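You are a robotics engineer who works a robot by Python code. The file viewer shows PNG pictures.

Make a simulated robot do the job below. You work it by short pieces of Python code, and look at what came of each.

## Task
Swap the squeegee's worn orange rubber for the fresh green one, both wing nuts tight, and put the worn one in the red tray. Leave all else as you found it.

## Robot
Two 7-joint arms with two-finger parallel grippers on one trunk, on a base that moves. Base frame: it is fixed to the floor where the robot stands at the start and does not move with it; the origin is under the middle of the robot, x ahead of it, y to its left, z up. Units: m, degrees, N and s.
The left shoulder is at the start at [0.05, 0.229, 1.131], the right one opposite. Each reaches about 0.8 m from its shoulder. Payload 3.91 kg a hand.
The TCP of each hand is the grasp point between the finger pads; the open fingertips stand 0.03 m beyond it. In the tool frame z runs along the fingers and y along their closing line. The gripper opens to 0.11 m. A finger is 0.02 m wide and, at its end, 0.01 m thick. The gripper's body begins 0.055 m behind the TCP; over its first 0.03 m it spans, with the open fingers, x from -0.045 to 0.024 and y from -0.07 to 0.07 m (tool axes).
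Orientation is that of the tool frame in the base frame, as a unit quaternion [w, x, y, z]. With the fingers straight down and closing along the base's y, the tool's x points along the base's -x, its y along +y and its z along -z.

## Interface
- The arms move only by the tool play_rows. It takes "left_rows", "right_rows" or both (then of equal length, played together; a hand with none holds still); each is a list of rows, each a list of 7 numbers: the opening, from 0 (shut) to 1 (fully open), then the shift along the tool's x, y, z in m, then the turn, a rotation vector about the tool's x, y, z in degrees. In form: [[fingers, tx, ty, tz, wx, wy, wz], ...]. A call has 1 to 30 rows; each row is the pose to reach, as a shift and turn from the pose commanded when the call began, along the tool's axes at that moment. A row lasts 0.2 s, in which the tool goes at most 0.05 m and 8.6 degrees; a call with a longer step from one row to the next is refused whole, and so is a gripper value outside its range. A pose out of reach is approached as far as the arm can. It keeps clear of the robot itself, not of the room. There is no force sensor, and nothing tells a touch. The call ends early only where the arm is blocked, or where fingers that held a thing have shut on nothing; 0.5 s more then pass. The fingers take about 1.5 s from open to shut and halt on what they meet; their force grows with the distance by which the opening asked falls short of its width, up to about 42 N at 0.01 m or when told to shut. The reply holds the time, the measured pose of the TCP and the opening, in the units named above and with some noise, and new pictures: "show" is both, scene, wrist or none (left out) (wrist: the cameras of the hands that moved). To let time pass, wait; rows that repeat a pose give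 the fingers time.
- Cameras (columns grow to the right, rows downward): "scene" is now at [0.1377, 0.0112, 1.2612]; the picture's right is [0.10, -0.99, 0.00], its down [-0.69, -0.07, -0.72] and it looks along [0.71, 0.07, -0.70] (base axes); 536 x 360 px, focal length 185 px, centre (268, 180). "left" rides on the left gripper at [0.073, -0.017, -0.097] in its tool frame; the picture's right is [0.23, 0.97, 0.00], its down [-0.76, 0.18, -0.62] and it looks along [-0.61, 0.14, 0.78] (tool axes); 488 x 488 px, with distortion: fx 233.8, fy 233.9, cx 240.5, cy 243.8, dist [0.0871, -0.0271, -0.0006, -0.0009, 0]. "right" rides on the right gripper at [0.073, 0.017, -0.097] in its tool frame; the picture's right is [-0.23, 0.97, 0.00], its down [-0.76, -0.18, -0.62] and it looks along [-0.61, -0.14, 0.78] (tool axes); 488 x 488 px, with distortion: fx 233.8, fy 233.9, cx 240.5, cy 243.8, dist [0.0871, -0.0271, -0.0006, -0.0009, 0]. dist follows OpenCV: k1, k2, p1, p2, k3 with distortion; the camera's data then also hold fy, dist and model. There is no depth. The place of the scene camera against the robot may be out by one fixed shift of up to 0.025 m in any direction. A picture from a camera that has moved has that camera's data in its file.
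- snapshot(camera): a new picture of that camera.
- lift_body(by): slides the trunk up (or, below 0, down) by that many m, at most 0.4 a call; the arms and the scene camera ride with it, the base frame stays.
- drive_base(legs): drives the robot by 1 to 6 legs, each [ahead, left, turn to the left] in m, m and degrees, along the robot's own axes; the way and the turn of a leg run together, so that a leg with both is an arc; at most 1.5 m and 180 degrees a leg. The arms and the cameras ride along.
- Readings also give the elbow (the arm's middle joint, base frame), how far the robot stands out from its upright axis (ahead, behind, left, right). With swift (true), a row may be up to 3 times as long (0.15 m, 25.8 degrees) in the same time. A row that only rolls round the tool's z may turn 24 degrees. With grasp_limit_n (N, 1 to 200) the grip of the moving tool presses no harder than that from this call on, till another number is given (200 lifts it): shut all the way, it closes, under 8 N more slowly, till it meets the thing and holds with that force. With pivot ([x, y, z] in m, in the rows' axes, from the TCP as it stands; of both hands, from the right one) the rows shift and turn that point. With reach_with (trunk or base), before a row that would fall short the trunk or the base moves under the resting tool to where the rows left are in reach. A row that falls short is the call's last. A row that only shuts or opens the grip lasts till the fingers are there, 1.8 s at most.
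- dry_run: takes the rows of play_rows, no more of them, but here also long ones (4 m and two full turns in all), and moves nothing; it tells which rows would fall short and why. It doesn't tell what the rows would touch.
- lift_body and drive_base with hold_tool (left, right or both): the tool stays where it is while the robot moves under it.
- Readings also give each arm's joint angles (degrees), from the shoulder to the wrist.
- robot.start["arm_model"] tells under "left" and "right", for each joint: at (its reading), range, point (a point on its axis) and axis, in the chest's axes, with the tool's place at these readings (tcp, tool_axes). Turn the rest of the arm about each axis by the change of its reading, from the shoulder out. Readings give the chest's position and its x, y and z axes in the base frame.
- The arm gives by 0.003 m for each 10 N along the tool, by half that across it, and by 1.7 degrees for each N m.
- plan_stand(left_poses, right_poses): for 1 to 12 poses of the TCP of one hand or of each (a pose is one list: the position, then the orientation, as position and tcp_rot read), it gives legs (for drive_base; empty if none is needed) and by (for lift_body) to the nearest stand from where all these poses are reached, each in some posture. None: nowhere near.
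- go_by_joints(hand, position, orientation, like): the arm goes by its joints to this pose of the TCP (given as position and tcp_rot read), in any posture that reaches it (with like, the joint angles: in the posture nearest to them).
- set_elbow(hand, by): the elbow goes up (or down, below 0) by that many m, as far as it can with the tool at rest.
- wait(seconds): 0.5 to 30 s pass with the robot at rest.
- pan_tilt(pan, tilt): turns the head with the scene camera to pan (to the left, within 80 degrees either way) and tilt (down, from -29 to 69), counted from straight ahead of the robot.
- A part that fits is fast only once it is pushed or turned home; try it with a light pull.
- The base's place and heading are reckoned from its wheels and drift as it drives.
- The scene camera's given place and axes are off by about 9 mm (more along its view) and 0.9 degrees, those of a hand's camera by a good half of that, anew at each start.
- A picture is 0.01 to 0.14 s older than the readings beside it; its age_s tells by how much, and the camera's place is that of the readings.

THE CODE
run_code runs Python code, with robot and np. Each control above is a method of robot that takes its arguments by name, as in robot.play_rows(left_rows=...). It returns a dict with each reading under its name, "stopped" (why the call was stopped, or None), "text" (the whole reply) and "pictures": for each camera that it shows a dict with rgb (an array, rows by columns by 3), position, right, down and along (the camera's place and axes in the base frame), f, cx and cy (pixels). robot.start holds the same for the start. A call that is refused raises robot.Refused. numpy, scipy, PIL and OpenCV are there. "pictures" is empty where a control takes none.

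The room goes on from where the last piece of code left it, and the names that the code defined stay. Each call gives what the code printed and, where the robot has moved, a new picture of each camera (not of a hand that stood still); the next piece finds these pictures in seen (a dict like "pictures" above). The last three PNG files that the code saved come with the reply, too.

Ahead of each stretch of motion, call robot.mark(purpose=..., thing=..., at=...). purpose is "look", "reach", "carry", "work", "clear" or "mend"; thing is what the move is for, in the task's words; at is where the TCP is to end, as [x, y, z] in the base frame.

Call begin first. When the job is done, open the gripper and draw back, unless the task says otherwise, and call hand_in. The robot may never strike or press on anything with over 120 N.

Request:
begin()

```text
The code runs in /workdir/runs/start0.
time: 0.0
left_position: [0.5045, 0.2031, 1.0845]
left_tcp_rot: [0.0, -0.001, 1.0, 0.0]
left_grip_width: 0.1101
left_joint angles: [109.7, 38.7, -93.6, 85.2, -75.3, 100.0, -132.6]
left_elbow: [0.2892, 0.4084, 1.2147]
right_position: [0.2953, -0.493, 1.0221]
right_tcp_rot: [0.0, 0.0, 1.0, 0.001]
right_grip_width: 0.11
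right_joint angles: [103.8, -9.5, 86.3, 113.2, 75.1, 90.1, 75.8]
right_elbow: [0.3509, -0.1978, 1.2055]
trunk travel left (down, up): [-0.351, 0.152]
robot x, y, heading: [0.0045, -0.0019, 0.2]
stands out: [0.552, 0.295, 0.472, 0.563]
chest position: [-0.0001, 0.0005, 1.1317]
chest axes: [[1.0, 0.0, 0.0], [0.0, 1.0, 0.0], [0.0, 0.0, 1.0]]
head pan, tilt: [5.9, 44.2]
at 0 s; pictures: scene, right, left
```

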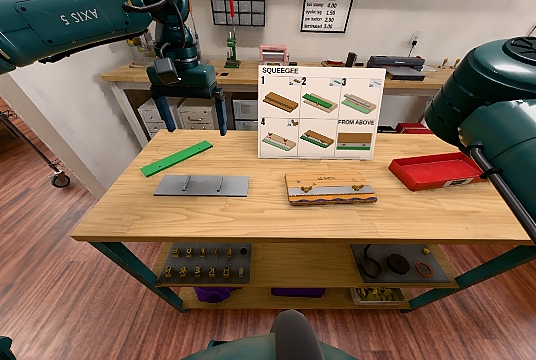

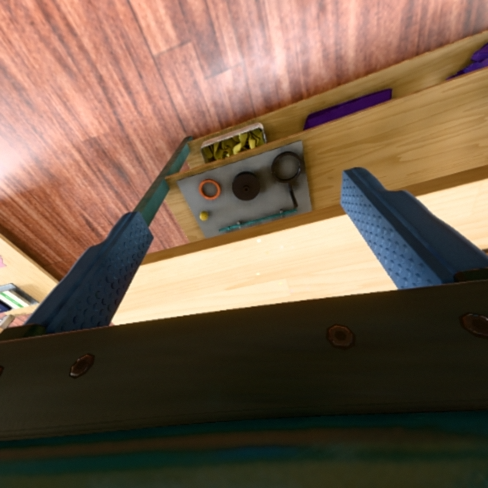

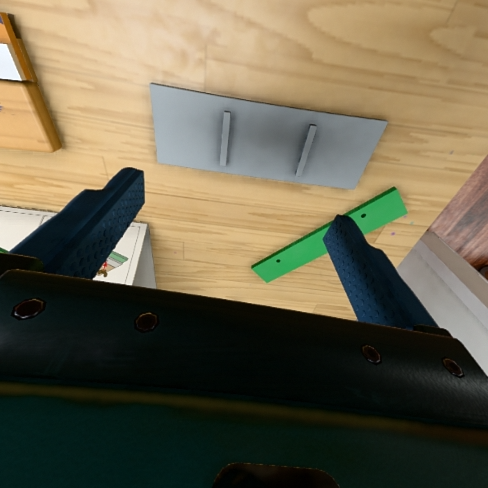

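```python
from PIL import Image
import cv2, json
s=robot.start
print(s.keys())
print(s['arm_model'])
p=s['pictures']['scene']
print({k:v for k,v in p.items() if k!='rgb'})
im=Image.fromarray(p['rgb'])
im.crop((250,55,395,170)).resize((145*8,115*8),Image.LANCZOS).save('card.png')
im.crop((270,160,400,220)).resize((130*9,60*9),Image.LANCZOS).save('sq.png')
im.resize((536*2,720),Image.LANCZOS).save('full.png')
```

```text
dict_keys(['stopped', 'text', 'time', 'left_position', 'left_tcp_rot', 'left_grip_width', 'left_joint angles', 'left_elbow', 'right_position', 'right_tcp_rot', 'right_grip_width', 'right_joint angles', 'right_elbow', 'trunk travel left (down, up)', 'robot x, y, heading', 'stands out', 'chest position', 'chest axes', 'head pan, tilt', 'pictures', 'arm_model'])
{'left': {'at': [109.72, 38.68, -93.57, 85.19, -75.3, 99.96, -132.58], 'range': [[-66.0, 170.0], [-23.0, 147.0], [-147.0, 147.0], [2.0, 144.0], [-164.0, 164.0], [-115.0, 115.0], [-172.0, 172.0]], 'point': [[0.05, 0.1646, 0.0], [0.05, 0.229, 0.0], [0.1183, 0.2871, 0.0245], [0.29, 0.4072, 0.0847], [0.3677, 0.3514, 0.1063], [0.5039, 0.2037, 0.1417], [0.5039, 0.2037, 0.0867]], 'axis': [[0.0, -1.0, 0.0], [-0.3374, 0.0, 0.9414], [-0.7349, -0.625, -0.2634], [0.3001, 0.0486, -0.9527], [-0.6676, 0.724, -0.1733], [0.7352, 0.6779, -0.0002], [-0.0001, 0.0004, 1.0]], 'slides': [False, False, False, False, False, False, False], 'tcp': [0.5039, 0.2036, -0.0483], 'tool_axes': [[-1.0, -0.0017, -0.0001], [-0.0017, 1.0, -0.0004], [0.0001, -0.0004, -1.0]]}, 'right': {'at': [103.84, -9.5, 86.28, 113.18, 75.11, 90.05, 75.81], 'range': [[-66.0, 170.0], [-23.0, 147.0], [-147.0, 147.0], [2.0, 144.0], [-164.0, 164.0], [-115.0, 115.0], [-172.0, 172.0]], 'point': [[0.05, -0.1646, 0.0], [0.05, -0.229, 0.0], [0.1391, -0.2136, 0.0219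], [0.3498, -0.1975, 0.0752], [0.3451, -0.2953, 0.0804], [0.2953, -0.4931, 0.0807], [0.2953, -0.4932, 0.0257]], 'axis': [[0.0, -1.0, 0.0], [0.2392, 0.0, -0.971], [0.9576, 0.1651, 0.2359], [0.2491, -0.064, -0.9664], [-0.2442, -0.9697, 0.0012], [0.9697, -0.2442, 0.0002], [0.0001, -0.0003, -1.0]], 'slides': [False, False, False, False, False, False, False], 'tcp': [0.2953, -0.4932, -0.1093], 'tool_axes': [[-1.0, -0.0011, -0.0001], [-0.0011, 1.0, -0.0003], [0.0001, -0.0003, -1.0]]}}
{'position': array([0.1377, 0.0112, 1.2612]), 'right': array([ 0.1028, -0.9947,  0.    ]), 'down': array([-0.6939, -0.0717, -0.7165]), 'along': array([ 0.7127,  0.0737, -0.6976]), 'f': 185.1, 'cx': 268.0, 'cy': 180.0, 'age_s': 0.097}
at 0 s; pictures: card.png, sq.png, full.png
```

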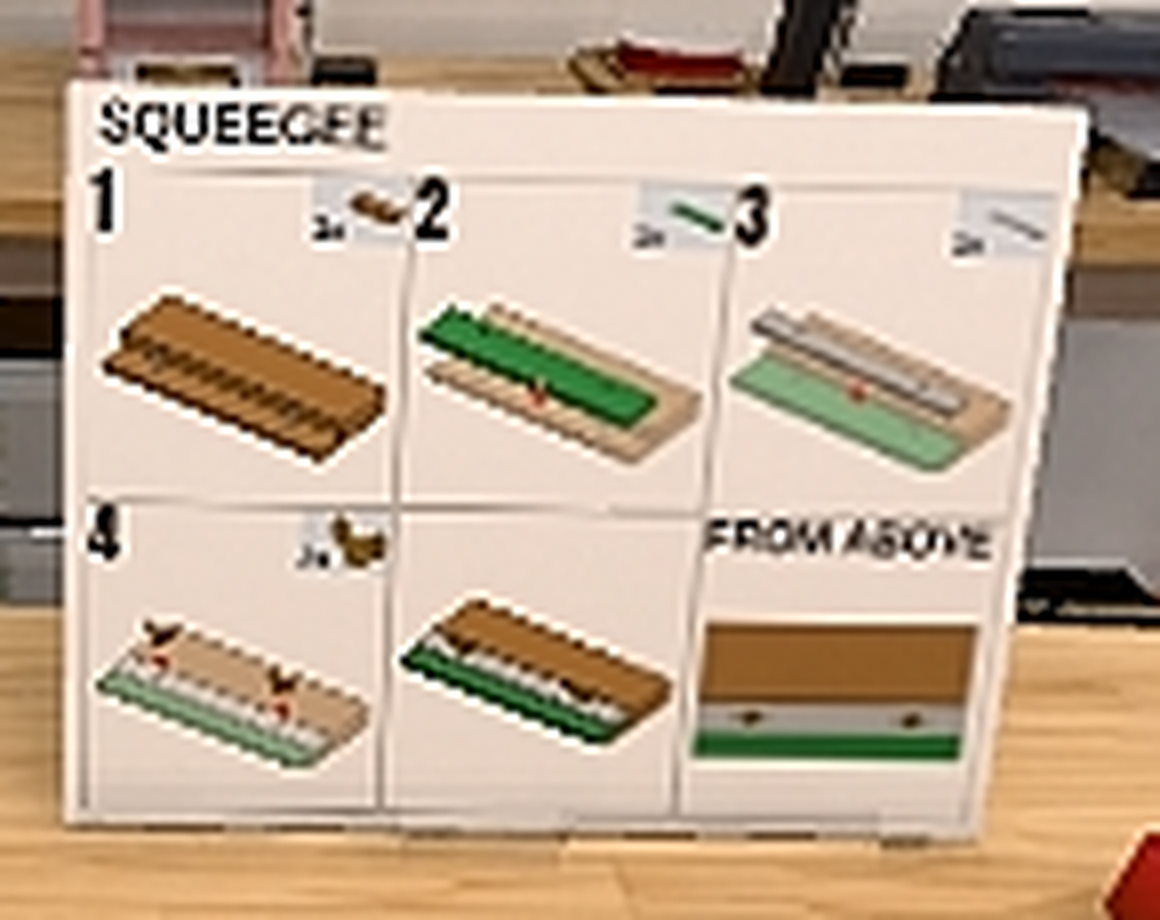

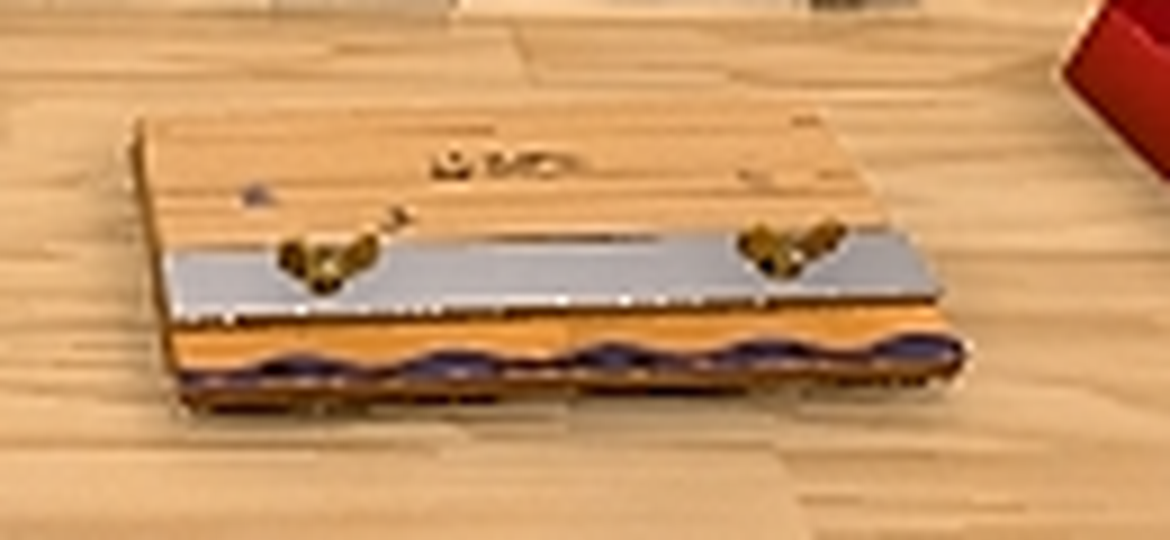

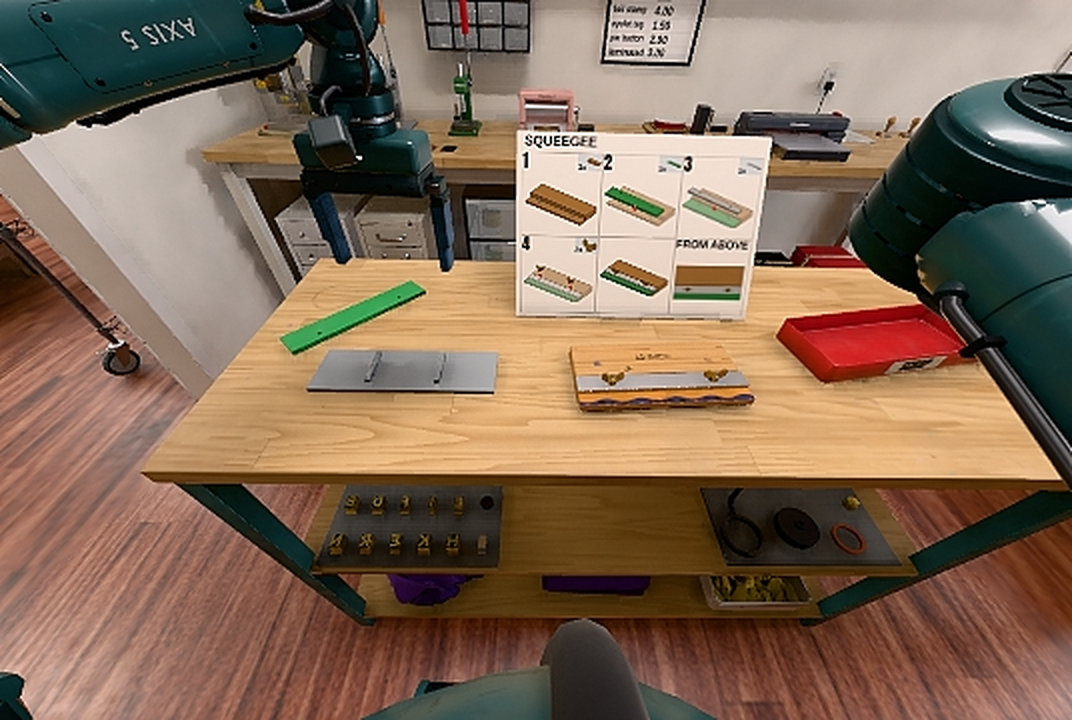

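```python
from scipy.spatial.transform import Rotation as Rot
for c in ['left','right']:
    print({k:v for k,v in s['pictures'][c].items() if k!='rgb'})
def ray(p,u,v):
    fx=p['f']; fy=p.get('fy',fx)
    if 'dist' in p and p['dist'] is not None:
        K=np.array([[fx,0,p['cx']],[0,fy,p['cy']],[0,0,1.]])
        x,y=cv2.undistortPointsIter(np.array([[[u,v]]],float),K,np.array(p['dist'],float),None,None,(3,50,1e-9))[0,0]
    else: x,y=(u-p['cx'])/fx,(v-p['cy'])/fy
    d=np.array(p['along'])+x*np.array(p['right'])+y*np.array(p['down'])
    return np.array(p['position']),d/np.linalg.norm(d)
def onz(p,u,v,z):
    o,d=ray(p,u,v); return o+d*(z-o[2])/d[2]
def proj(p,X):
    X=np.atleast_2d(X)-p['position']
    c=np.stack([X@p['right'],X@p['down'],X@p['along']],1)
    fx=p['f']; fy=p.get('fy',fx)
    K=np.array([[fx,0,p['cx']],[0,fy,p['cy']],[0,0,1.]])
    uv,_=cv2.projectPoints(c,np.zeros(3),np.zeros(3),K,np.array(p.get('dist',[0]*5),float))
    return uv[:,0]
def tri(obs):
    A=np.zeros((3,3));b=np.zeros(3);R=[]
    for p,u,v in obs:
        o,d=ray(p,u,v);M=np.eye(3)-np.outer(d,d);A+=M;b+=M@o;R.append((M,o))
    X=np.linalg.solve(A,b)
    return X,[round(float(np.linalg.norm(M@(X-o))),4) for M,o in R]
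def crop(p,box,k,name,grid=10,pts=None):
    x0,y0,x1,y1=box
    a=cv2.resize(np.ascontiguousarray(p['rgb'][y0:y1,x0:x1]),None,fx=k,fy=k,interpolation=cv2.INTER_CUBIC)
    for u in range((x0//grid+1)*grid,x1,grid):
        X=int((u-x0+.5)*k); cv2.line(a,(X,0),(X,8),(0,0,255),1); cv2.putText(a,str(u),(X-12,20),0,0.38,(0,0,255),1)
    for v in range((y0//grid+1)*grid,y1,grid):
        Y=int((v-y0+.5)*k); cv2.line(a,(0,Y),(8,Y),(0,0,255),1); cv2.putText(a,str(v),(10,Y+4),0,0.38,(0,0,255),1)
    if pts is not None:
        for u,v in pts:
            cv2.drawMarker(a,(int((u-x0+.5)*k),int((v-y0+.5)*k)),(255,0,0),cv2.MARKER_CROSS,9,1)
    Image.fromarray(a).save(name)
np.set_printoptions(precision=4,suppress=True,linewidth=150)
S0=s['pictures']['scene'];L0=s['pictures']['left'];R0=s['pictures']['right']
crop(S0,(130,130,260,205),9,'a.png')
crop(L0,(130,60,430,300),4,'b.png',20)
crop(L0,(0,0,160,290),4,'c.png',20)
```

```text
{'position': array([0.4305, 0.1861, 1.1801]), 'right': array([-0.2281,  0.9737, -0.001 ]), 'down': array([0.7608, 0.1789, 0.6237]), 'along': array([ 0.6075,  0.1415, -0.7817]), 'f': 233.8, 'cx': 240.5, 'cy': 243.8, 'fy': 233.9, 'dist': array([ 0.0871, -0.0271, -0.0006, -0.0009,  0.    ]), 'model': 'radial', 'age_s': 0.107}
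{'position': array([ 0.2208, -0.4759,  1.1189]), 'right': array([ 0.2264,  0.9741, -0.0013]), 'down': array([ 0.7623, -0.1764,  0.6226]), 'along': array([ 0.6063, -0.1419, -0.7825]), 'f': 233.8, 'cx': 240.5, 'cy': 243.8, 'fy': 233.9, 'dist': array([ 0.0871, -0.0271, -0.0006, -0.0009,  0.    ]), 'model': 'radial', 'age_s': 0.097}
at 0 s; pictures: a.png, b.png, c.png
```

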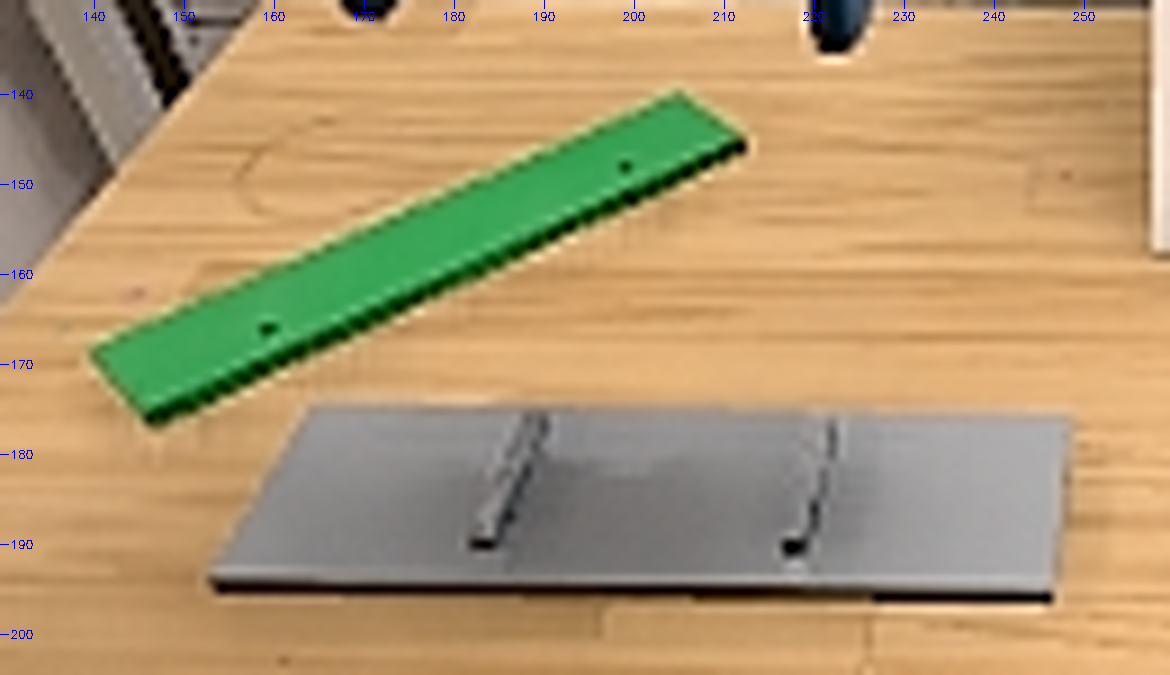

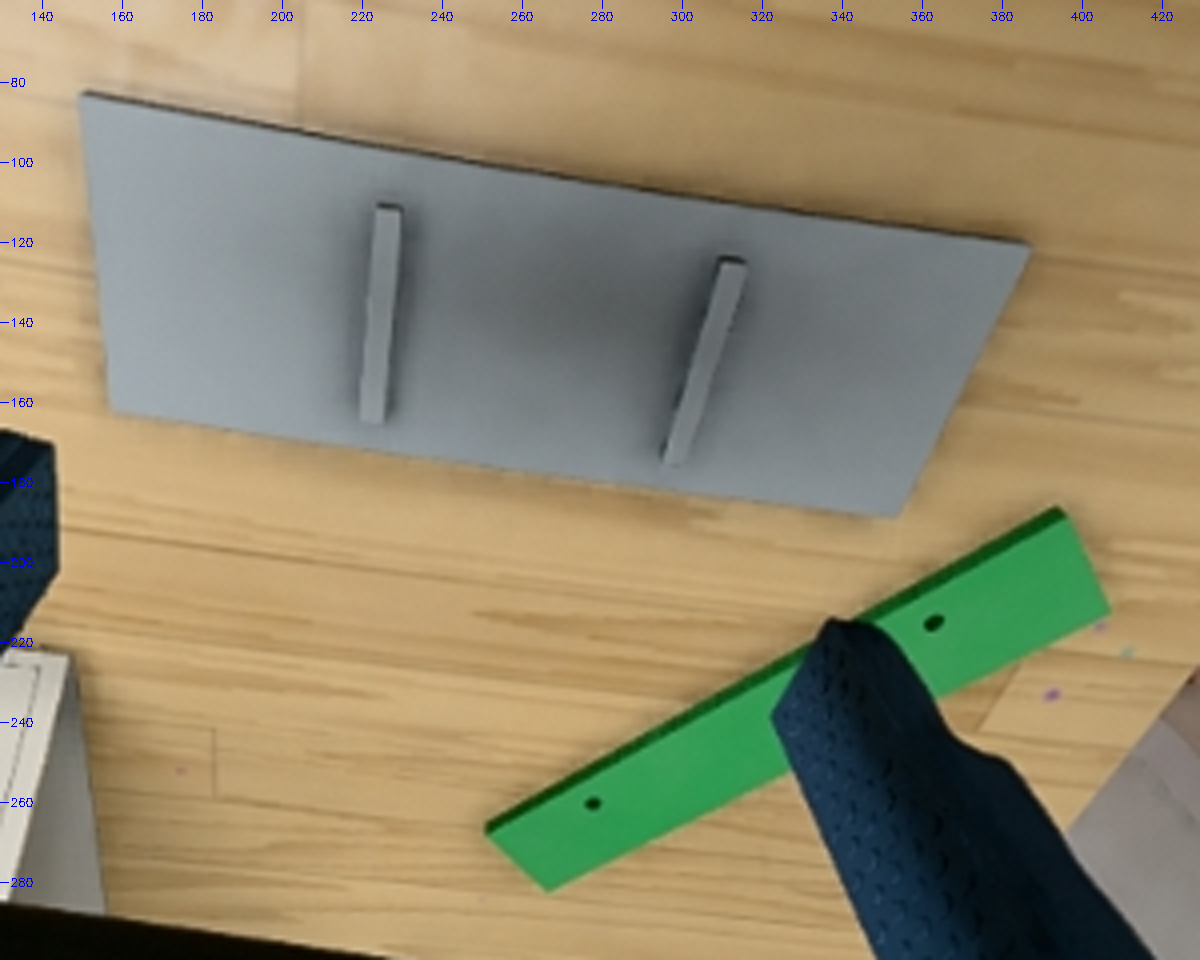

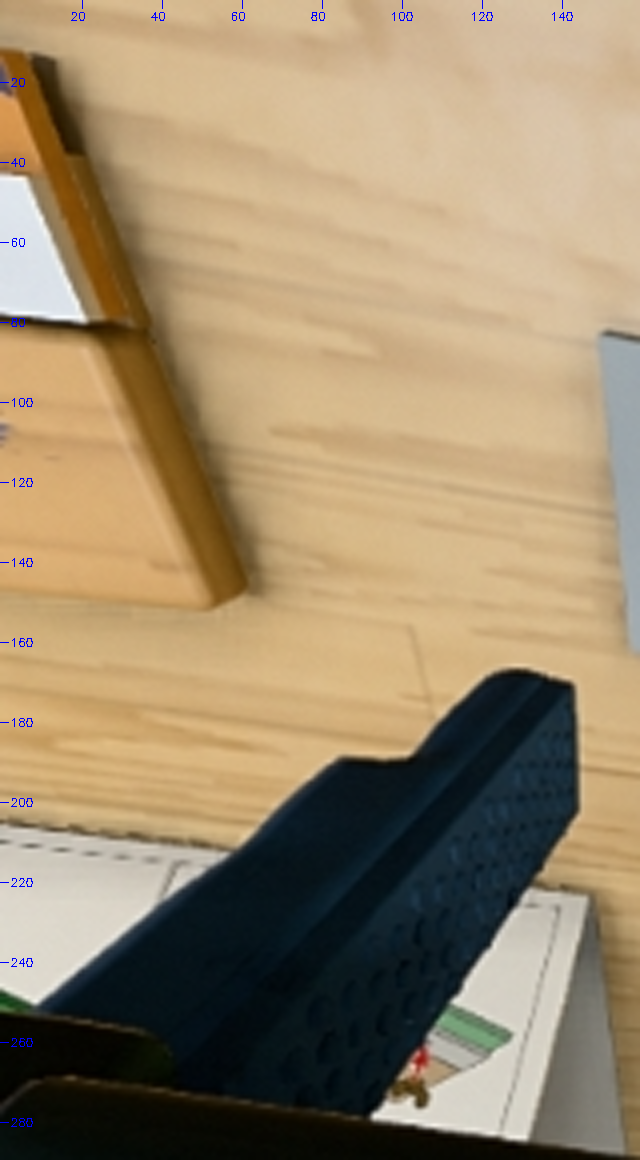

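```python
prs={'plate nr':((246.5,195),(149.7,82.8)),'plate nl':((152.8,193.5),(387,121)),'plate fl':((164,174.5),(354,188.5)),'plate fr':((248.7,175.8),(157,162)),
'hole l':((159.3,166),(363,215.2)),'hole r':((199,148),(277.7,260.3)),'g fl':((139.5,168.8),(407,212)),'g fr':((205,139.5),(266.5,282)),'g nl':((145.8,175),(395.5,188.3)),'g nr':((212,144.7),(251.3,267.5)),
'spot':((248,149),(174.7,252)),'spot2':((144.5,162),(392.5,233))}
for k,(a,b) in prs.items():
    print(k,*tri([(S0,*a),(L0,*b)]))
crop(S0,(275,160,395,220),10,'a.png')
crop(S0,(375,135,505,205),9,'b.png')
```

```text
plate nr [0.4766 0.1025 0.8693] [0.0056, 0.0056]
plate nl [0.4549 0.3727 0.8636] [0.0025, 0.0025]
plate fl [0.5423 0.3867 0.8564] [0.0037, 0.0037]
plate fr [0.5587 0.1103 0.8685] [0.0071, 0.0071]
hole l [0.5805 0.4238 0.8568] [0.0034, 0.0034]
hole r [0.6947 0.3239 0.8626] [0.0067, 0.0067]
g fl [0.5629 0.4869 0.8535] [0.0023, 0.0023]
g fr [0.7479 0.3184 0.8682] [0.0072, 0.0072]
g nl [0.5288 0.4396 0.861 ] [0.0028, 0.0028]
g nr [0.7167 0.2798 0.8677] [0.0075, 0.0075]
spot [0.7095 0.1403 0.8659] [0.0085, 0.0085]
spot2 [0.6075 0.4991 0.8459] [0.0032, 0.0032]
at 0 s; pictures: a.png, b.png
```

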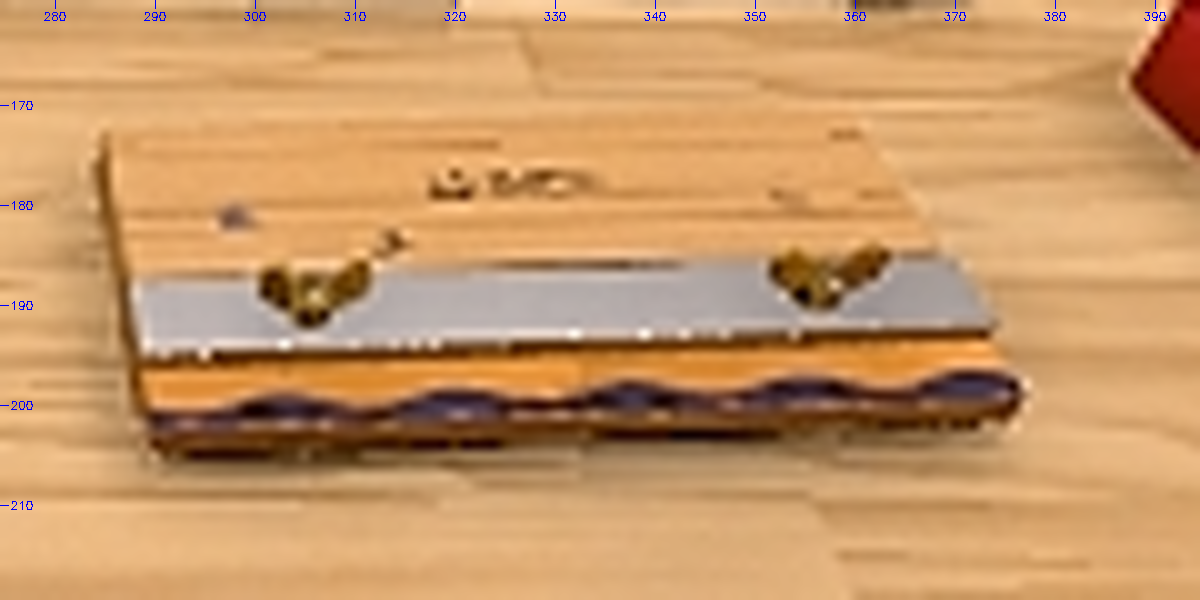

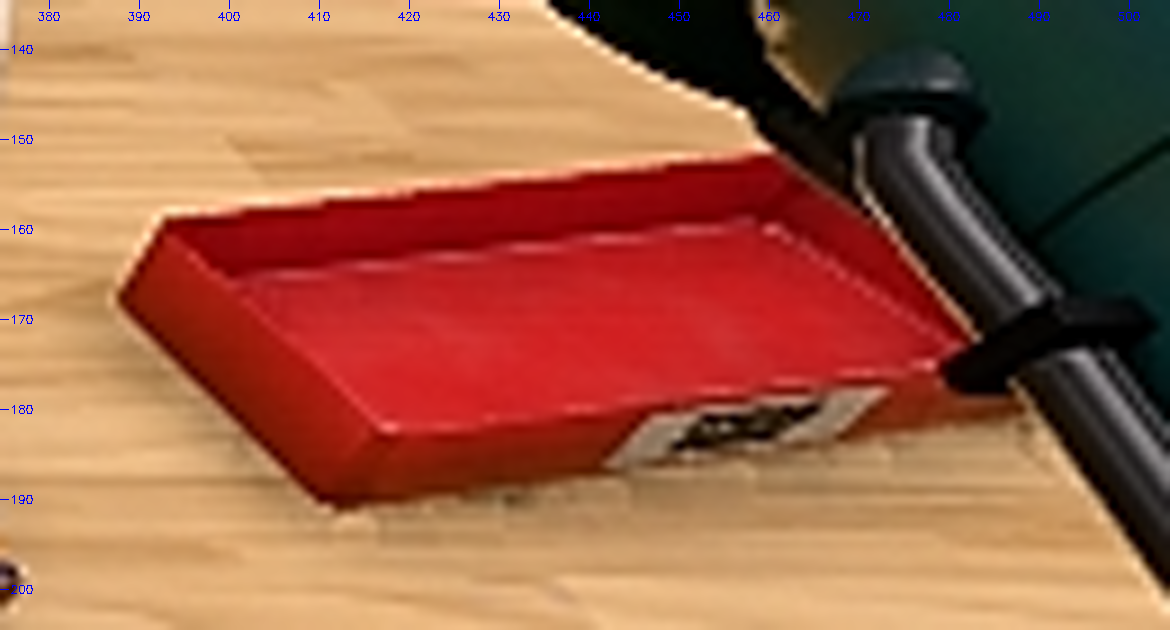

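```python
def Rq(q): return Rot.from_quat([q[1],q[2],q[3],q[0]]).as_matrix()
def qR(R):
    x,y,z,w=Rot.from_matrix(R).as_quat(); return [w,x,y,z]
for h,P,nm in (('left',L0,'a.png'),('right',R0,'b.png')):
    R=Rq(s[h+'_tcp_rot']);t=np.array(s[h+'_position'])
    print(h,R.T@(P['position']-t),R.T@P['right'],R.T@P['down'],R.T@P['along'])
    pts=[t+R@np.array([x,y,z]) for x in(-.01,.01) for y in(-.055,.055) for z in (0.03,0,-0.03)]+[t,t+R@np.array([0,0,.03])]
    crop(P,(0,130,488,370),3,nm,20,proj(P,np.array(pts)))
for k,(u,v,z) in dict(nutL=(305.7,189,.89),nutR=(357,187.5,.89),fl=(285,172.5,.88),fr=(360.5,171,.88),nl=(289.5,203,.877),nr=(377,199,.877),
   t_fl=(388,167.5,.86),t_nl=(411,191,.86),t_fr=(460,159.5,.863),t_nr=(489,180.5,.86),cardl=(258,159,.86),cardr=(372,160.5,.86),edgeL=(71,236,.86),edgeR=(530,240,.86)).items():
    print(k,onz(S0,u,v,z))
```

```text
left [ 0.074  -0.0169 -0.0956] [0.2262 0.9742 0.001 ] [-0.7612  0.1774 -0.6237] [-0.6078  0.1403  0.7817]
right [ 0.0745  0.0173 -0.0968] [-0.2264  0.9741  0.0032] [-0.7623 -0.1752 -0.623 ] [-0.6063 -0.1435  0.7822]
nutL [ 0.4924 -0.0559  0.89  ]
nutR [ 0.5127 -0.197   0.89  ]
fl [0.5655 0.0028 0.88  ]
fr [ 0.5966 -0.2303  0.88  ]
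nl [ 0.4495 -0.0136  0.877 ]
nr [ 0.4875 -0.2476  0.877 ]
t_fl [ 0.6483 -0.3388  0.86  ]
t_nl [ 0.5447 -0.3677  0.86  ]
t_fr [ 0.7149 -0.6008  0.863 ]
t_nr [ 0.6158 -0.6278  0.86  ]
cardl [0.6493 0.0995 0.86  ]
cardr [ 0.6817 -0.2968  0.86  ]
edgeL [0.3103 0.4985 0.86  ]
edgeR [ 0.4109 -0.5745  0.86  ]
at 0 s; pictures: a.png, b.png
```

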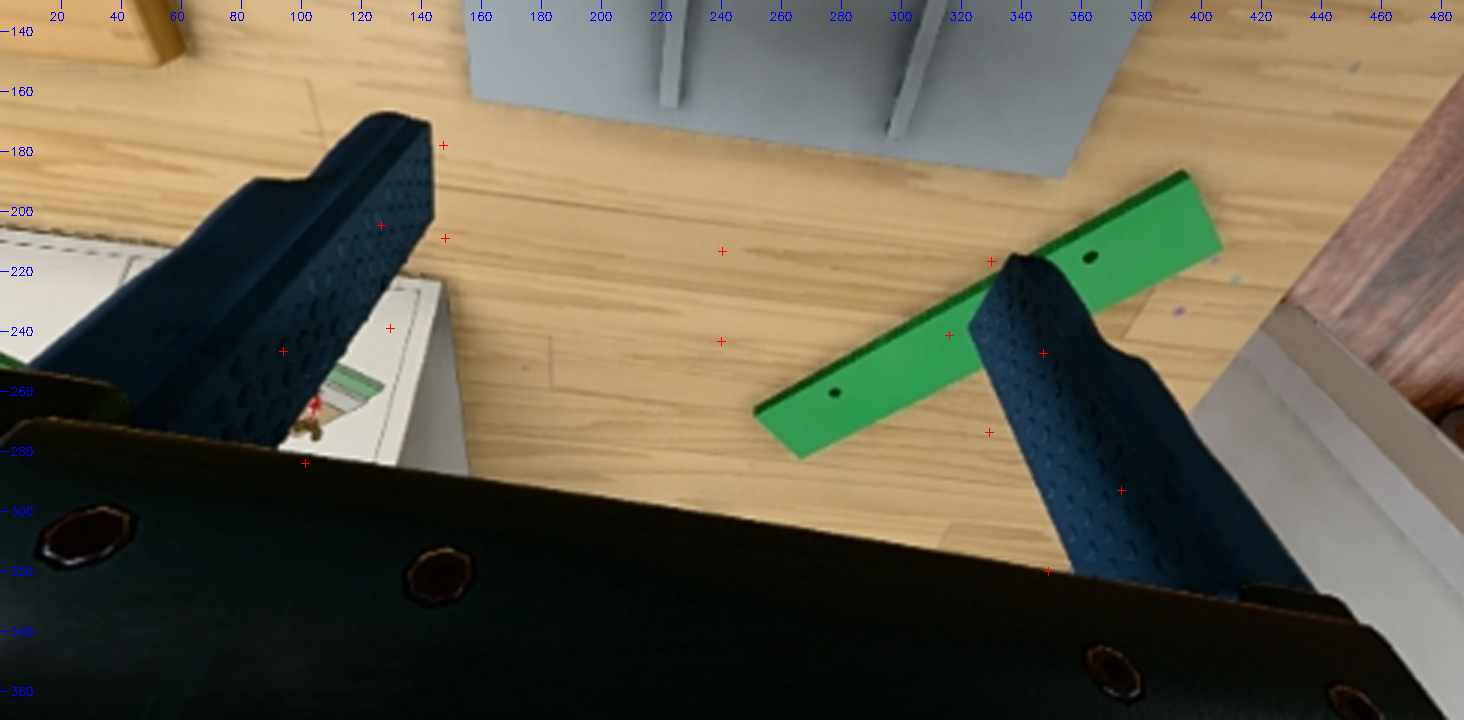

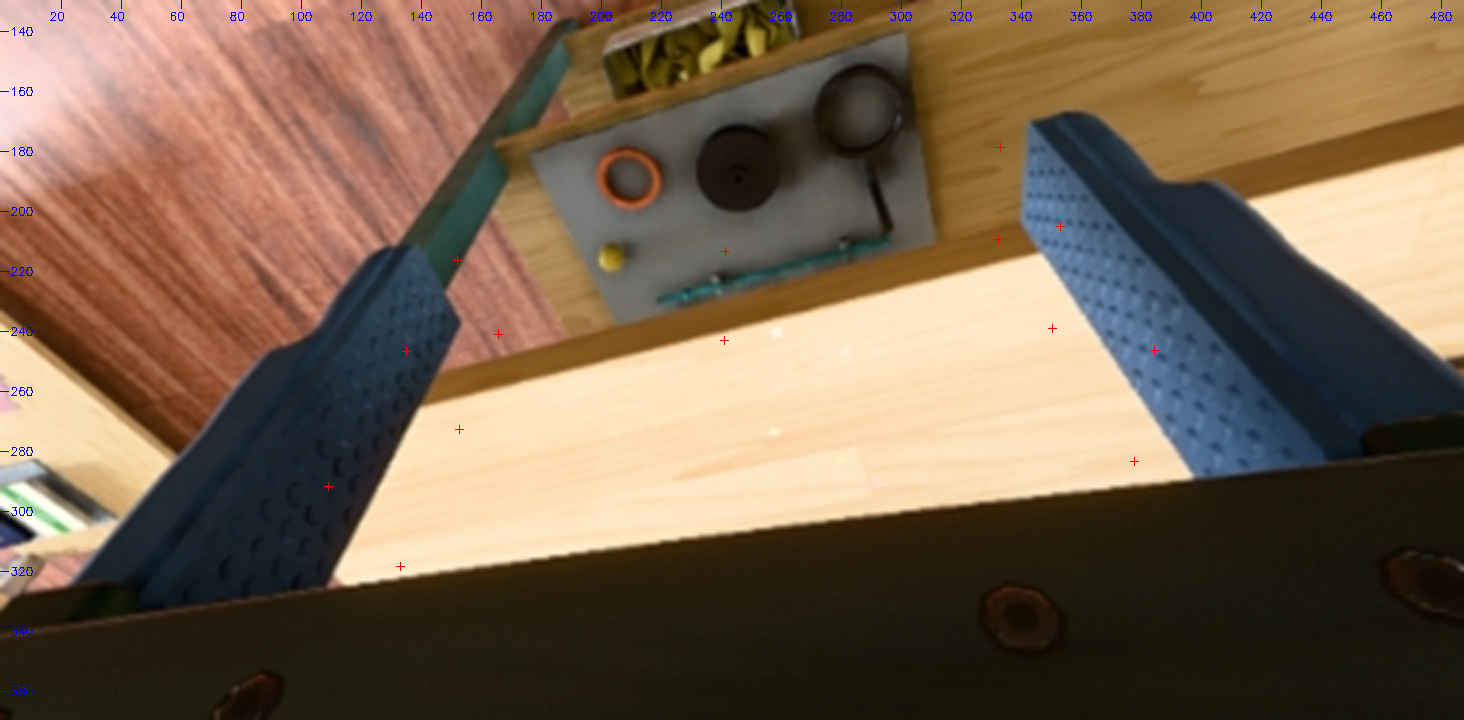

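```python
r=robot.snapshot(camera='left')
print(r.keys()); print(r['text'])
import time
t=time.time()
A=[robot.snapshot(camera='left') for i in range(8)]
print(time.time()-t)
print(np.array([a['pictures']['left']['position'] for a in A]))
print(np.array([a['pictures']['left']['along'] for a in A]))
print([m for m in dir(robot) if not m.startswith('_')])
```

```text
dict_keys(['stopped', 'text', 'taken', 'pictures'])
taken
2.539823293685913
[[0.4305 0.1861 1.1801]
 [0.4305 0.1861 1.1801]
 [0.4305 0.1861 1.1801]
 [0.4305 0.1861 1.1801]
 [0.4305 0.1861 1.1801]
 [0.4305 0.1861 1.1801]
 [0.4305 0.1861 1.1801]
 [0.4305 0.1861 1.1801]]
[[ 0.6075  0.1415 -0.7817]
 [ 0.6075  0.1415 -0.7817]
 [ 0.6075  0.1415 -0.7817]
 [ 0.6075  0.1415 -0.7817]
 [ 0.6075  0.1415 -0.7817]
 [ 0.6075  0.1415 -0.7817]
 [ 0.6075  0.1415 -0.7817]
 [ 0.6075  0.1415 -0.7817]]
['Refused', 'start']
at 0 s; pictures: none, as the robot has not moved
```

```python
crop(S0,(110,0,260,145),7,'a.png')
AM=s['arm_model']
def fk(h,q,chest=np.array([0,0,1.1317])):
    m=AM[h];R=np.eye(3);t=np.zeros(3);pts=[]
    for i in range(7):
        a=np.array(m['axis'][i]);a/=np.linalg.norm(a);p=np.array(m['point'][i])
        pts.append(R@p+t+chest)
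        Ri=Rot.from_rotvec(a*np.radians(q[i]-m['at'][i])).as_matrix()
        t=R@(p-Ri@p)+t;R=R@Ri
    return R@np.array(m['tcp'])+t+chest,R@np.array(m['tool_axes']).T,np.array(pts)
DOWN=np.array([[-1,0,0],[0,1,0],[0,0,-1.]])
def Rz(d): return Rot.from_euler('z',d,degrees=True).as_matrix()
def Rax(a,d): a=np.array(a,float); return Rot.from_rotvec(a/np.linalg.norm(a)*np.radians(d)).as_matrix()
def down(yaw): return Rz(yaw)@DOWN
CMD={h:(np.array(AM[h]['tcp'])+np.array([0,0,1.1317]),DOWN.copy()) for h in('left','right')}
GR={'left':1.0,'right':1.0}
def row(h,p,R,g):
    p0,R0_=CMD[h]
    return [float(g)]+[float(x) for x in R0_.T@(np.array(p)-p0)]+[float(x) for x in np.degrees(Rot.from_matrix(R0_.T@R).as_rotvec())]
print(CMD)
for h,p,y in (('right',[.5127,-.197,.93],98),('right',[.5127,-.197,.93],-82),('left',[.4924,-.056,.93],98),('left',[.4924,-.056,.93],-82),('left',[.64,.38,.89],-45),('left',[.5,-.125,.9],-82),('right',[.63,-.48,.9],-75)):
    r=robot.dry_run(**{h+'_rows':[row(h,p,down(y),1)]}); print(h,p,y,r['text'])
```

```text
{'left': (array([0.5039, 0.2036, 1.0834]), array([[-1.,  0.,  0.],
       [ 0.,  1.,  0.],
       [ 0.,  0., -1.]])), 'right': (array([ 0.2953, -0.4932,  1.0224]), array([[-1.,  0.,  0.],
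       [ 0.,  1.,  0.],
       [ 0.,  0., -1.]]))}
right [0.5127, -0.197, 0.93] 98 right hand would fall short: row 1 (row 1: the arm would meet the robot's body; short by 0.146 m and 38.0 degrees; another posture of the arm reaches the last pose; with reach_with the robot looks for a place from which the rows are in reach)
right [0.5127, -0.197, 0.93] -82 right hand would fall short: row 1 (row 1: the arm would meet the robot's body; short by 0.166 m and 36.0 degrees; another posture of the arm reaches the last pose; with reach_with the robot looks for a place from which the rows are in reach)
left [0.4924, -0.056, 0.93] 98 every row is in reach
left [0.4924, -0.056, 0.93] -82 left hand would fall short: row 1 (row 1: joint 7 at its end (1 is at the shoulder); short by 0.086 m and 23.0 degrees; another posture of the arm reaches the last pose; with reach_with the robot looks for a place from which the rows are in reach)
left [0.64, 0.38, 0.89] -45 left hand would fall short: row 1 (row 1: joint 7 at its end (1 is at the shoulder); short by 0.152 m and 23.0 degrees; another posture of the arm reaches the last pose; with reach_with the robot looks for a place from which the rows are in reach)
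left [0.5, -0.125, 0.9] -82 left hand would fall short: row 1 (row 1: joint 7 at its end (1 is at the shoulder); short by 0.109 m and 23.0 degrees; another posture of the arm reaches the last pose; with reach_with the robot looks for a place from which the rows are in reach)
right [0.63, -0.48, 0.9] -75 right hand would fall short: row 1 (row 1: joint 7 at its end (1 is at the shoulder); short by 0.108 m and 23.0 degrees; no clear posture reaches the last pose from here; it does with the base 0.1 m ahead and 0.0 to the left; it does with the tool turned by [8.0, -29.0, 0.0] degrees about the base axes; with reach_with the robot looks for a place from which the rows are in reach)
at 0 s; pictures: scene, a.png
```

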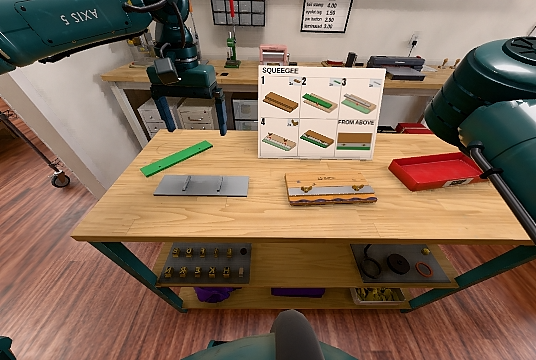

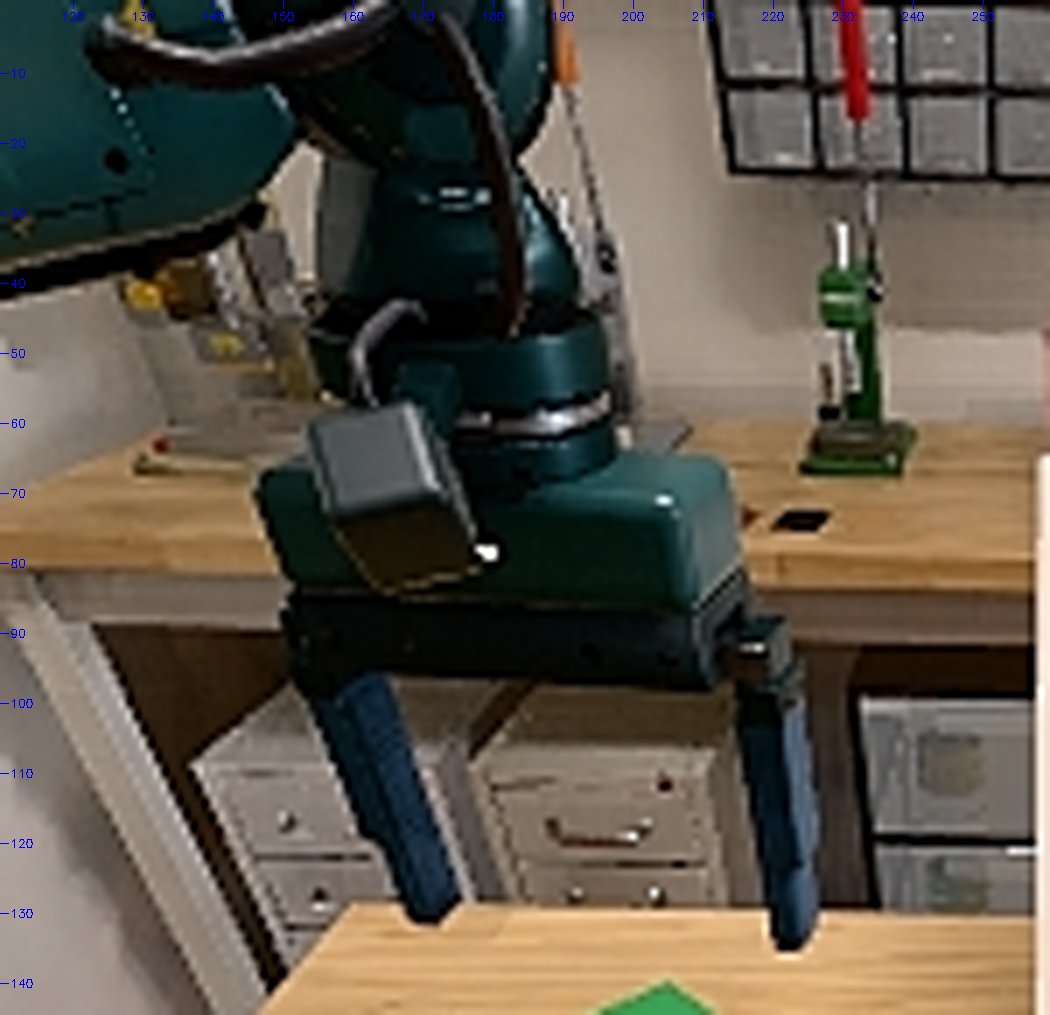

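```python
from scipy.optimize import least_squares
def ik(h,p,R,q0,chest=np.array([0,0,1.1317]),w=1e-4,elz=None):
    rg=np.array(AM[h]['range'],float)
    q0=np.clip(np.array(q0,float),rg[:,0]+.1,rg[:,1]-.1)
    def f(q):
        t,Rr,pts=fk(h,q,chest)
        e=[t-p,0.3*Rot.from_matrix(R.T@Rr).as_rotvec(),w*(q-q0)*0.1]
        if elz is not None: e.append([0.05*(pts[3,2]-elz)])
        return np.concatenate(e)
    o=least_squares(f,q0,bounds=(rg[:,0],rg[:,1]))
    return o.x,np.linalg.norm(o.fun[:6]),fk(h,o.x,chest)[2][3]
rng=np.random.default_rng(0)
for h,p in (('right',[.5127,-.197,1.02]),('left',[.4924,-.056,.93])):
  for yaw in (8,98,-82):
    sols=[]
    for i in range(25):
        rg=np.array(AM[h]['range']);q,e,el=ik(h,np.array(p),down(yaw),rng.uniform(rg[:,0],rg[:,1]),elz=1.18)
        if e<1e-3 and not any(np.abs(q-x).max()<15 for x in sols): sols.append(q);print(h,yaw,q.round(0),el)
```

```text
right 8 [ -66.  143.   68.   87.  -71.   85. -142.] [ 0.2906 -0.3988  1.2308]
right 8 [ 101.   39.  -92.   87.  -82.   95. -140.] [ 0.2999 -0.4073  1.1793]
right 8 [101.  39. -92.  87.  98. -95.  40.] [ 0.3002 -0.4072  1.1785]
right 8 [-66. 143.  69.  87. 109. -85.  38.] [ 0.2907 -0.3986  1.2308]
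right 98 [-66. 143.  68.  87. -71.  85. 128.] [ 0.2906 -0.3987  1.2308]
right 98 [101.  39. -91.  87. -82.  96. 131.] [ 0.3002 -0.4073  1.1777]
right 98 [101.  39. -92.  87.  98. -95. -50.] [ 0.3001 -0.4071  1.1794]
right -82 [102.  39. -93.  87. -81.  95. -50.] [ 0.2995 -0.4072  1.182 ]
right -82 [101.  39. -93.  87.  99. -95. 130.] [ 0.2998 -0.4071  1.1807]
right -82 [-66. 143.  69.  87. 109. -85. 128.] [ 0.2907 -0.3986  1.2308]
right -82 [-66. 143.  69.  87. -71.  85. -52.] [ 0.2906 -0.3988  1.2308]
left 8 [ 100.   -1. -108.   69.  106.  -78.   74.] [0.3561 0.2055 1.1793]
left 8 [ 100.   -1. -108.   69.  -73.   77. -106.] [0.3557 0.2047 1.1814]
left 98 [  99.   -1. -107.   69.  105.  -78.  164.] [0.3566 0.2062 1.1768]
left 98 [ 100.   -1. -107.   69.  -74.   78.  -16.] [0.3564 0.2059 1.1779]
left -82 [ 100.   -1. -108.   69.  -73.   77.  164.] [0.3558 0.2048 1.1811]
left -82 [  99.   -1. -107.   69.  105.  -78.  -16.] [0.3566 0.2062 1.1766]
at 0 s; pictures: none, as the robot has not moved
```

```python
FR=[]  # all frames
LAST={}
def rec(r,tag=''):
    global LAST
    if 'left_position' in r: LAST=r
    ids=[]
    for c,p in r['pictures'].items():
        f=dict(p);f['cam']=c;f['tag']=tag;f['id']=len(FR)
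        if c!='scene':
            f['tp']=np.array(LAST[c+'_position']);f['tR']=Rq(LAST[c+'_tcp_rot']);f['w']=LAST[c+'_grip_width'];f['cmd']=CMD[c];f['q']=LAST[c+'_joint angles']
        FR.append(f);ids.append((c,f['id']))
    return ids
def snap(c,tag=''):
    rec(robot.snapshot(camera=c),tag);return FR[-1]
robot.mark(purpose='reach',thing='squeegee',at=[0.36,-0.493,1.022])
r=robot.drive_base(legs=[[0.065,0,0]])
print(r['text']);print(rec(r,'drive'))
q0=np.array(r['right_joint angles'])
ch=np.array(r['chest position'])
for like in ([101,39,-92,87,98,-95,40],[101,39,-92,87,-82,95,-140]):
    q1,e,el=ik('right',np.array([.47,-.30,1.05]),down(0),like,ch,elz=1.19);print(q1,e,el)
    for a in np.linspace(0,1,9):
        t,R,pts=fk('right',q0+(q1-q0)*a,ch);print(t,R[:,2],pts[3],pts[5])
```

```text
time: 1.3
left_position: [0.5699, 0.2032, 1.0823]
left_tcp_rot: [0.0, -0.001, 1.0, 0.0]
left_grip_width: 0.1101
left_joint angles: [109.7, 38.7, -93.6, 85.2, -75.3, 100.0, -132.6]
left_elbow: [0.3585, 0.4051, 1.2136]
right_position: [0.3621, -0.493, 1.021]
right_tcp_rot: [0.0, 0.001, 1.0, 0.001]
right_grip_width: 0.11
right_joint angles: [103.8, -9.5, 86.3, 113.2, 75.1, 90.1, 75.8]
right_elbow: [0.4164, -0.1997, 1.2046]
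trunk travel left (down, up): [-0.351, 0.152]
robot x, y, heading: [0.0687, 0.0024, 0.0]
stands out: [0.552, 0.295, 0.471, 0.563]
chest position: [0.0661, 0.0001, 1.1314]
chest axes: [[1.0, -0.0003, -0.0003], [0.0003, 1.0, 0.0], [0.0003, 0.0, 1.0]]
head pan, tilt: [5.9, 44.2]
[('scene', 0)]
[114.2645  65.0774 -98.6964 111.3837 104.3703 -98.7206  46.6453] 1.4464598440585315e-06 [ 0.2529 -0.5017  1.1896]
[ 0.3613 -0.4928  1.0218] [-0.0006  0.001  -1.    ] [ 0.416  -0.1974  1.2064] [ 0.3614 -0.493   1.2118]
[ 0.26   -0.6272  1.1808] [-0.1329 -0.6722 -0.7284] [ 0.4131 -0.2457  1.221 ] [ 0.2852 -0.4995  1.3191]
[ 0.1258 -0.6192  1.3884] [-0.5042 -0.8589 -0.0899] [ 0.4034 -0.2908  1.232 ] [ 0.2217 -0.456   1.4054]
[ 0.0532 -0.4597  1.563 ] [-0.7387 -0.4164  0.53  ] [ 0.3887 -0.3325  1.2386] [ 0.1936 -0.3807  1.4622]
[ 0.1095 -0.237   1.6327] [-0.5359  0.3304  0.777 ] [ 0.3699 -0.3714  1.24  ] [ 0.2113 -0.2998  1.4851]
[ 0.2737 -0.077   1.5703] [0.0214 0.8565 0.5158] [ 0.3475 -0.4081  1.2357] [ 0.2696 -0.2397  1.4724]
[ 0.4463 -0.0565  1.4045] [ 0.508   0.8549 -0.1056] [ 0.321  -0.4425  1.2258] [ 0.3497 -0.2189  1.4246]
[ 0.5228 -0.158   1.2055] [ 0.5137  0.4436 -0.7344] [ 0.2897 -0.4742  1.2102] [ 0.4252 -0.2422  1.3451]
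[ 0.47 -0.3   1.05] [-0. -0. -1.] [ 0.2529 -0.5017  1.1896] [ 0.4701 -0.3     1.24  ]
[ 114.2944   65.1063  -98.7472  111.3987  -75.6306   98.6932 -133.3756] 1.4511728293660046e-06 [ 0.2528 -0.5018  1.1896]
[ 0.3613 -0.4928  1.0218] [-0.0006  0.001  -1.    ] [ 0.416  -0.1974  1.2064] [ 0.3614 -0.493   1.2118]
[ 0.235  -0.5311  1.1387] [-0.2642 -0.1664 -0.95  ] [ 0.4131 -0.2458  1.221 ] [ 0.2852 -0.4995  1.3192]
[ 0.1206 -0.4801  1.2463] [-0.5312 -0.127  -0.8377] [ 0.4034 -0.2908  1.2321] [ 0.2216 -0.456   1.4054]
[ 0.0651 -0.3624  1.3234] [-0.6754  0.0962 -0.7311] [ 0.3886 -0.3326  1.2387] [ 0.1935 -0.3806  1.4623]
[ 0.0933 -0.228   1.3546] [-0.6205  0.3776 -0.6873] [ 0.3699 -0.3715  1.24  ] [ 0.2113 -0.2998  1.4852]
[ 0.1941 -0.1336  1.334 ] [-0.397   0.5582 -0.7286] [ 0.3474 -0.4081  1.2358] [ 0.2696 -0.2398  1.4724]
[ 0.3246 -0.1171  1.2662] [-0.1318  0.5354 -0.8343] [ 0.3209 -0.4426  1.2258] [ 0.3497 -0.219   1.4247]
[ 0.4304 -0.1821  1.165 ] [ 0.0274  0.3166 -0.9482] [ 0.2896 -0.4743  1.2103] [ 0.4252 -0.2424  1.3451]
[ 0.47 -0.3   1.05] [-0. -0. -1.] [ 0.2528 -0.5018  1.1896] [ 0.47   -0.3001  1.24  ]
at 1 s; pictures: scene, right, left
```

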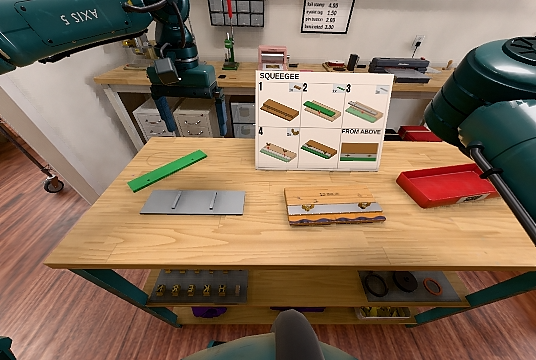

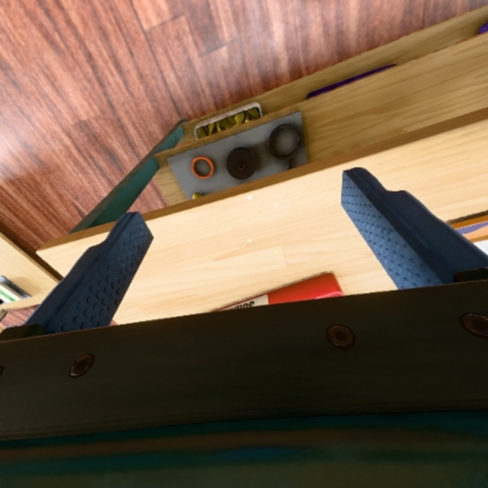

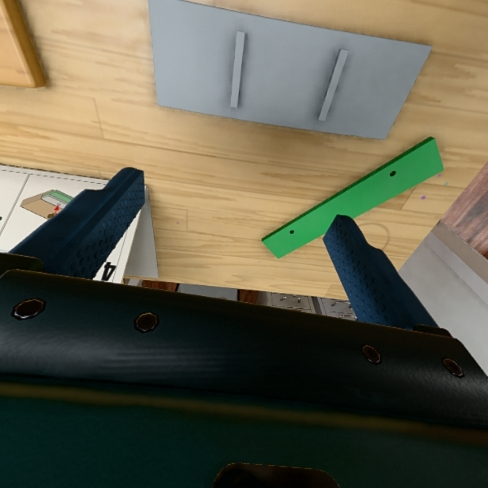

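```python
CMD={h:(np.array(AM[h]['tcp'])+np.array([0.066,0,1.1314]),DOWN.copy()) for h in('left','right')}
snap('left','drive');snap('right','drive')
pt=np.array([.48,-.23,1.03]);Rt=down(0)
robot.mark(purpose='reach',thing='right wing nut',at=pt.tolist())
try:
    r=robot.go_by_joints(hand='right',position=pt.tolist(),orientation=[float(x) for x in qR(Rt)],like=[108,52,-96,105,-78,96,-133])
    CMD['right']=(pt,Rt)
    print(r['text']);rec(r);snap('right','hover');snap('scene')
except robot.Refused as e: print(e)
```

```text
it found no way there; nothing moved
at 1 s; pictures: scene
```

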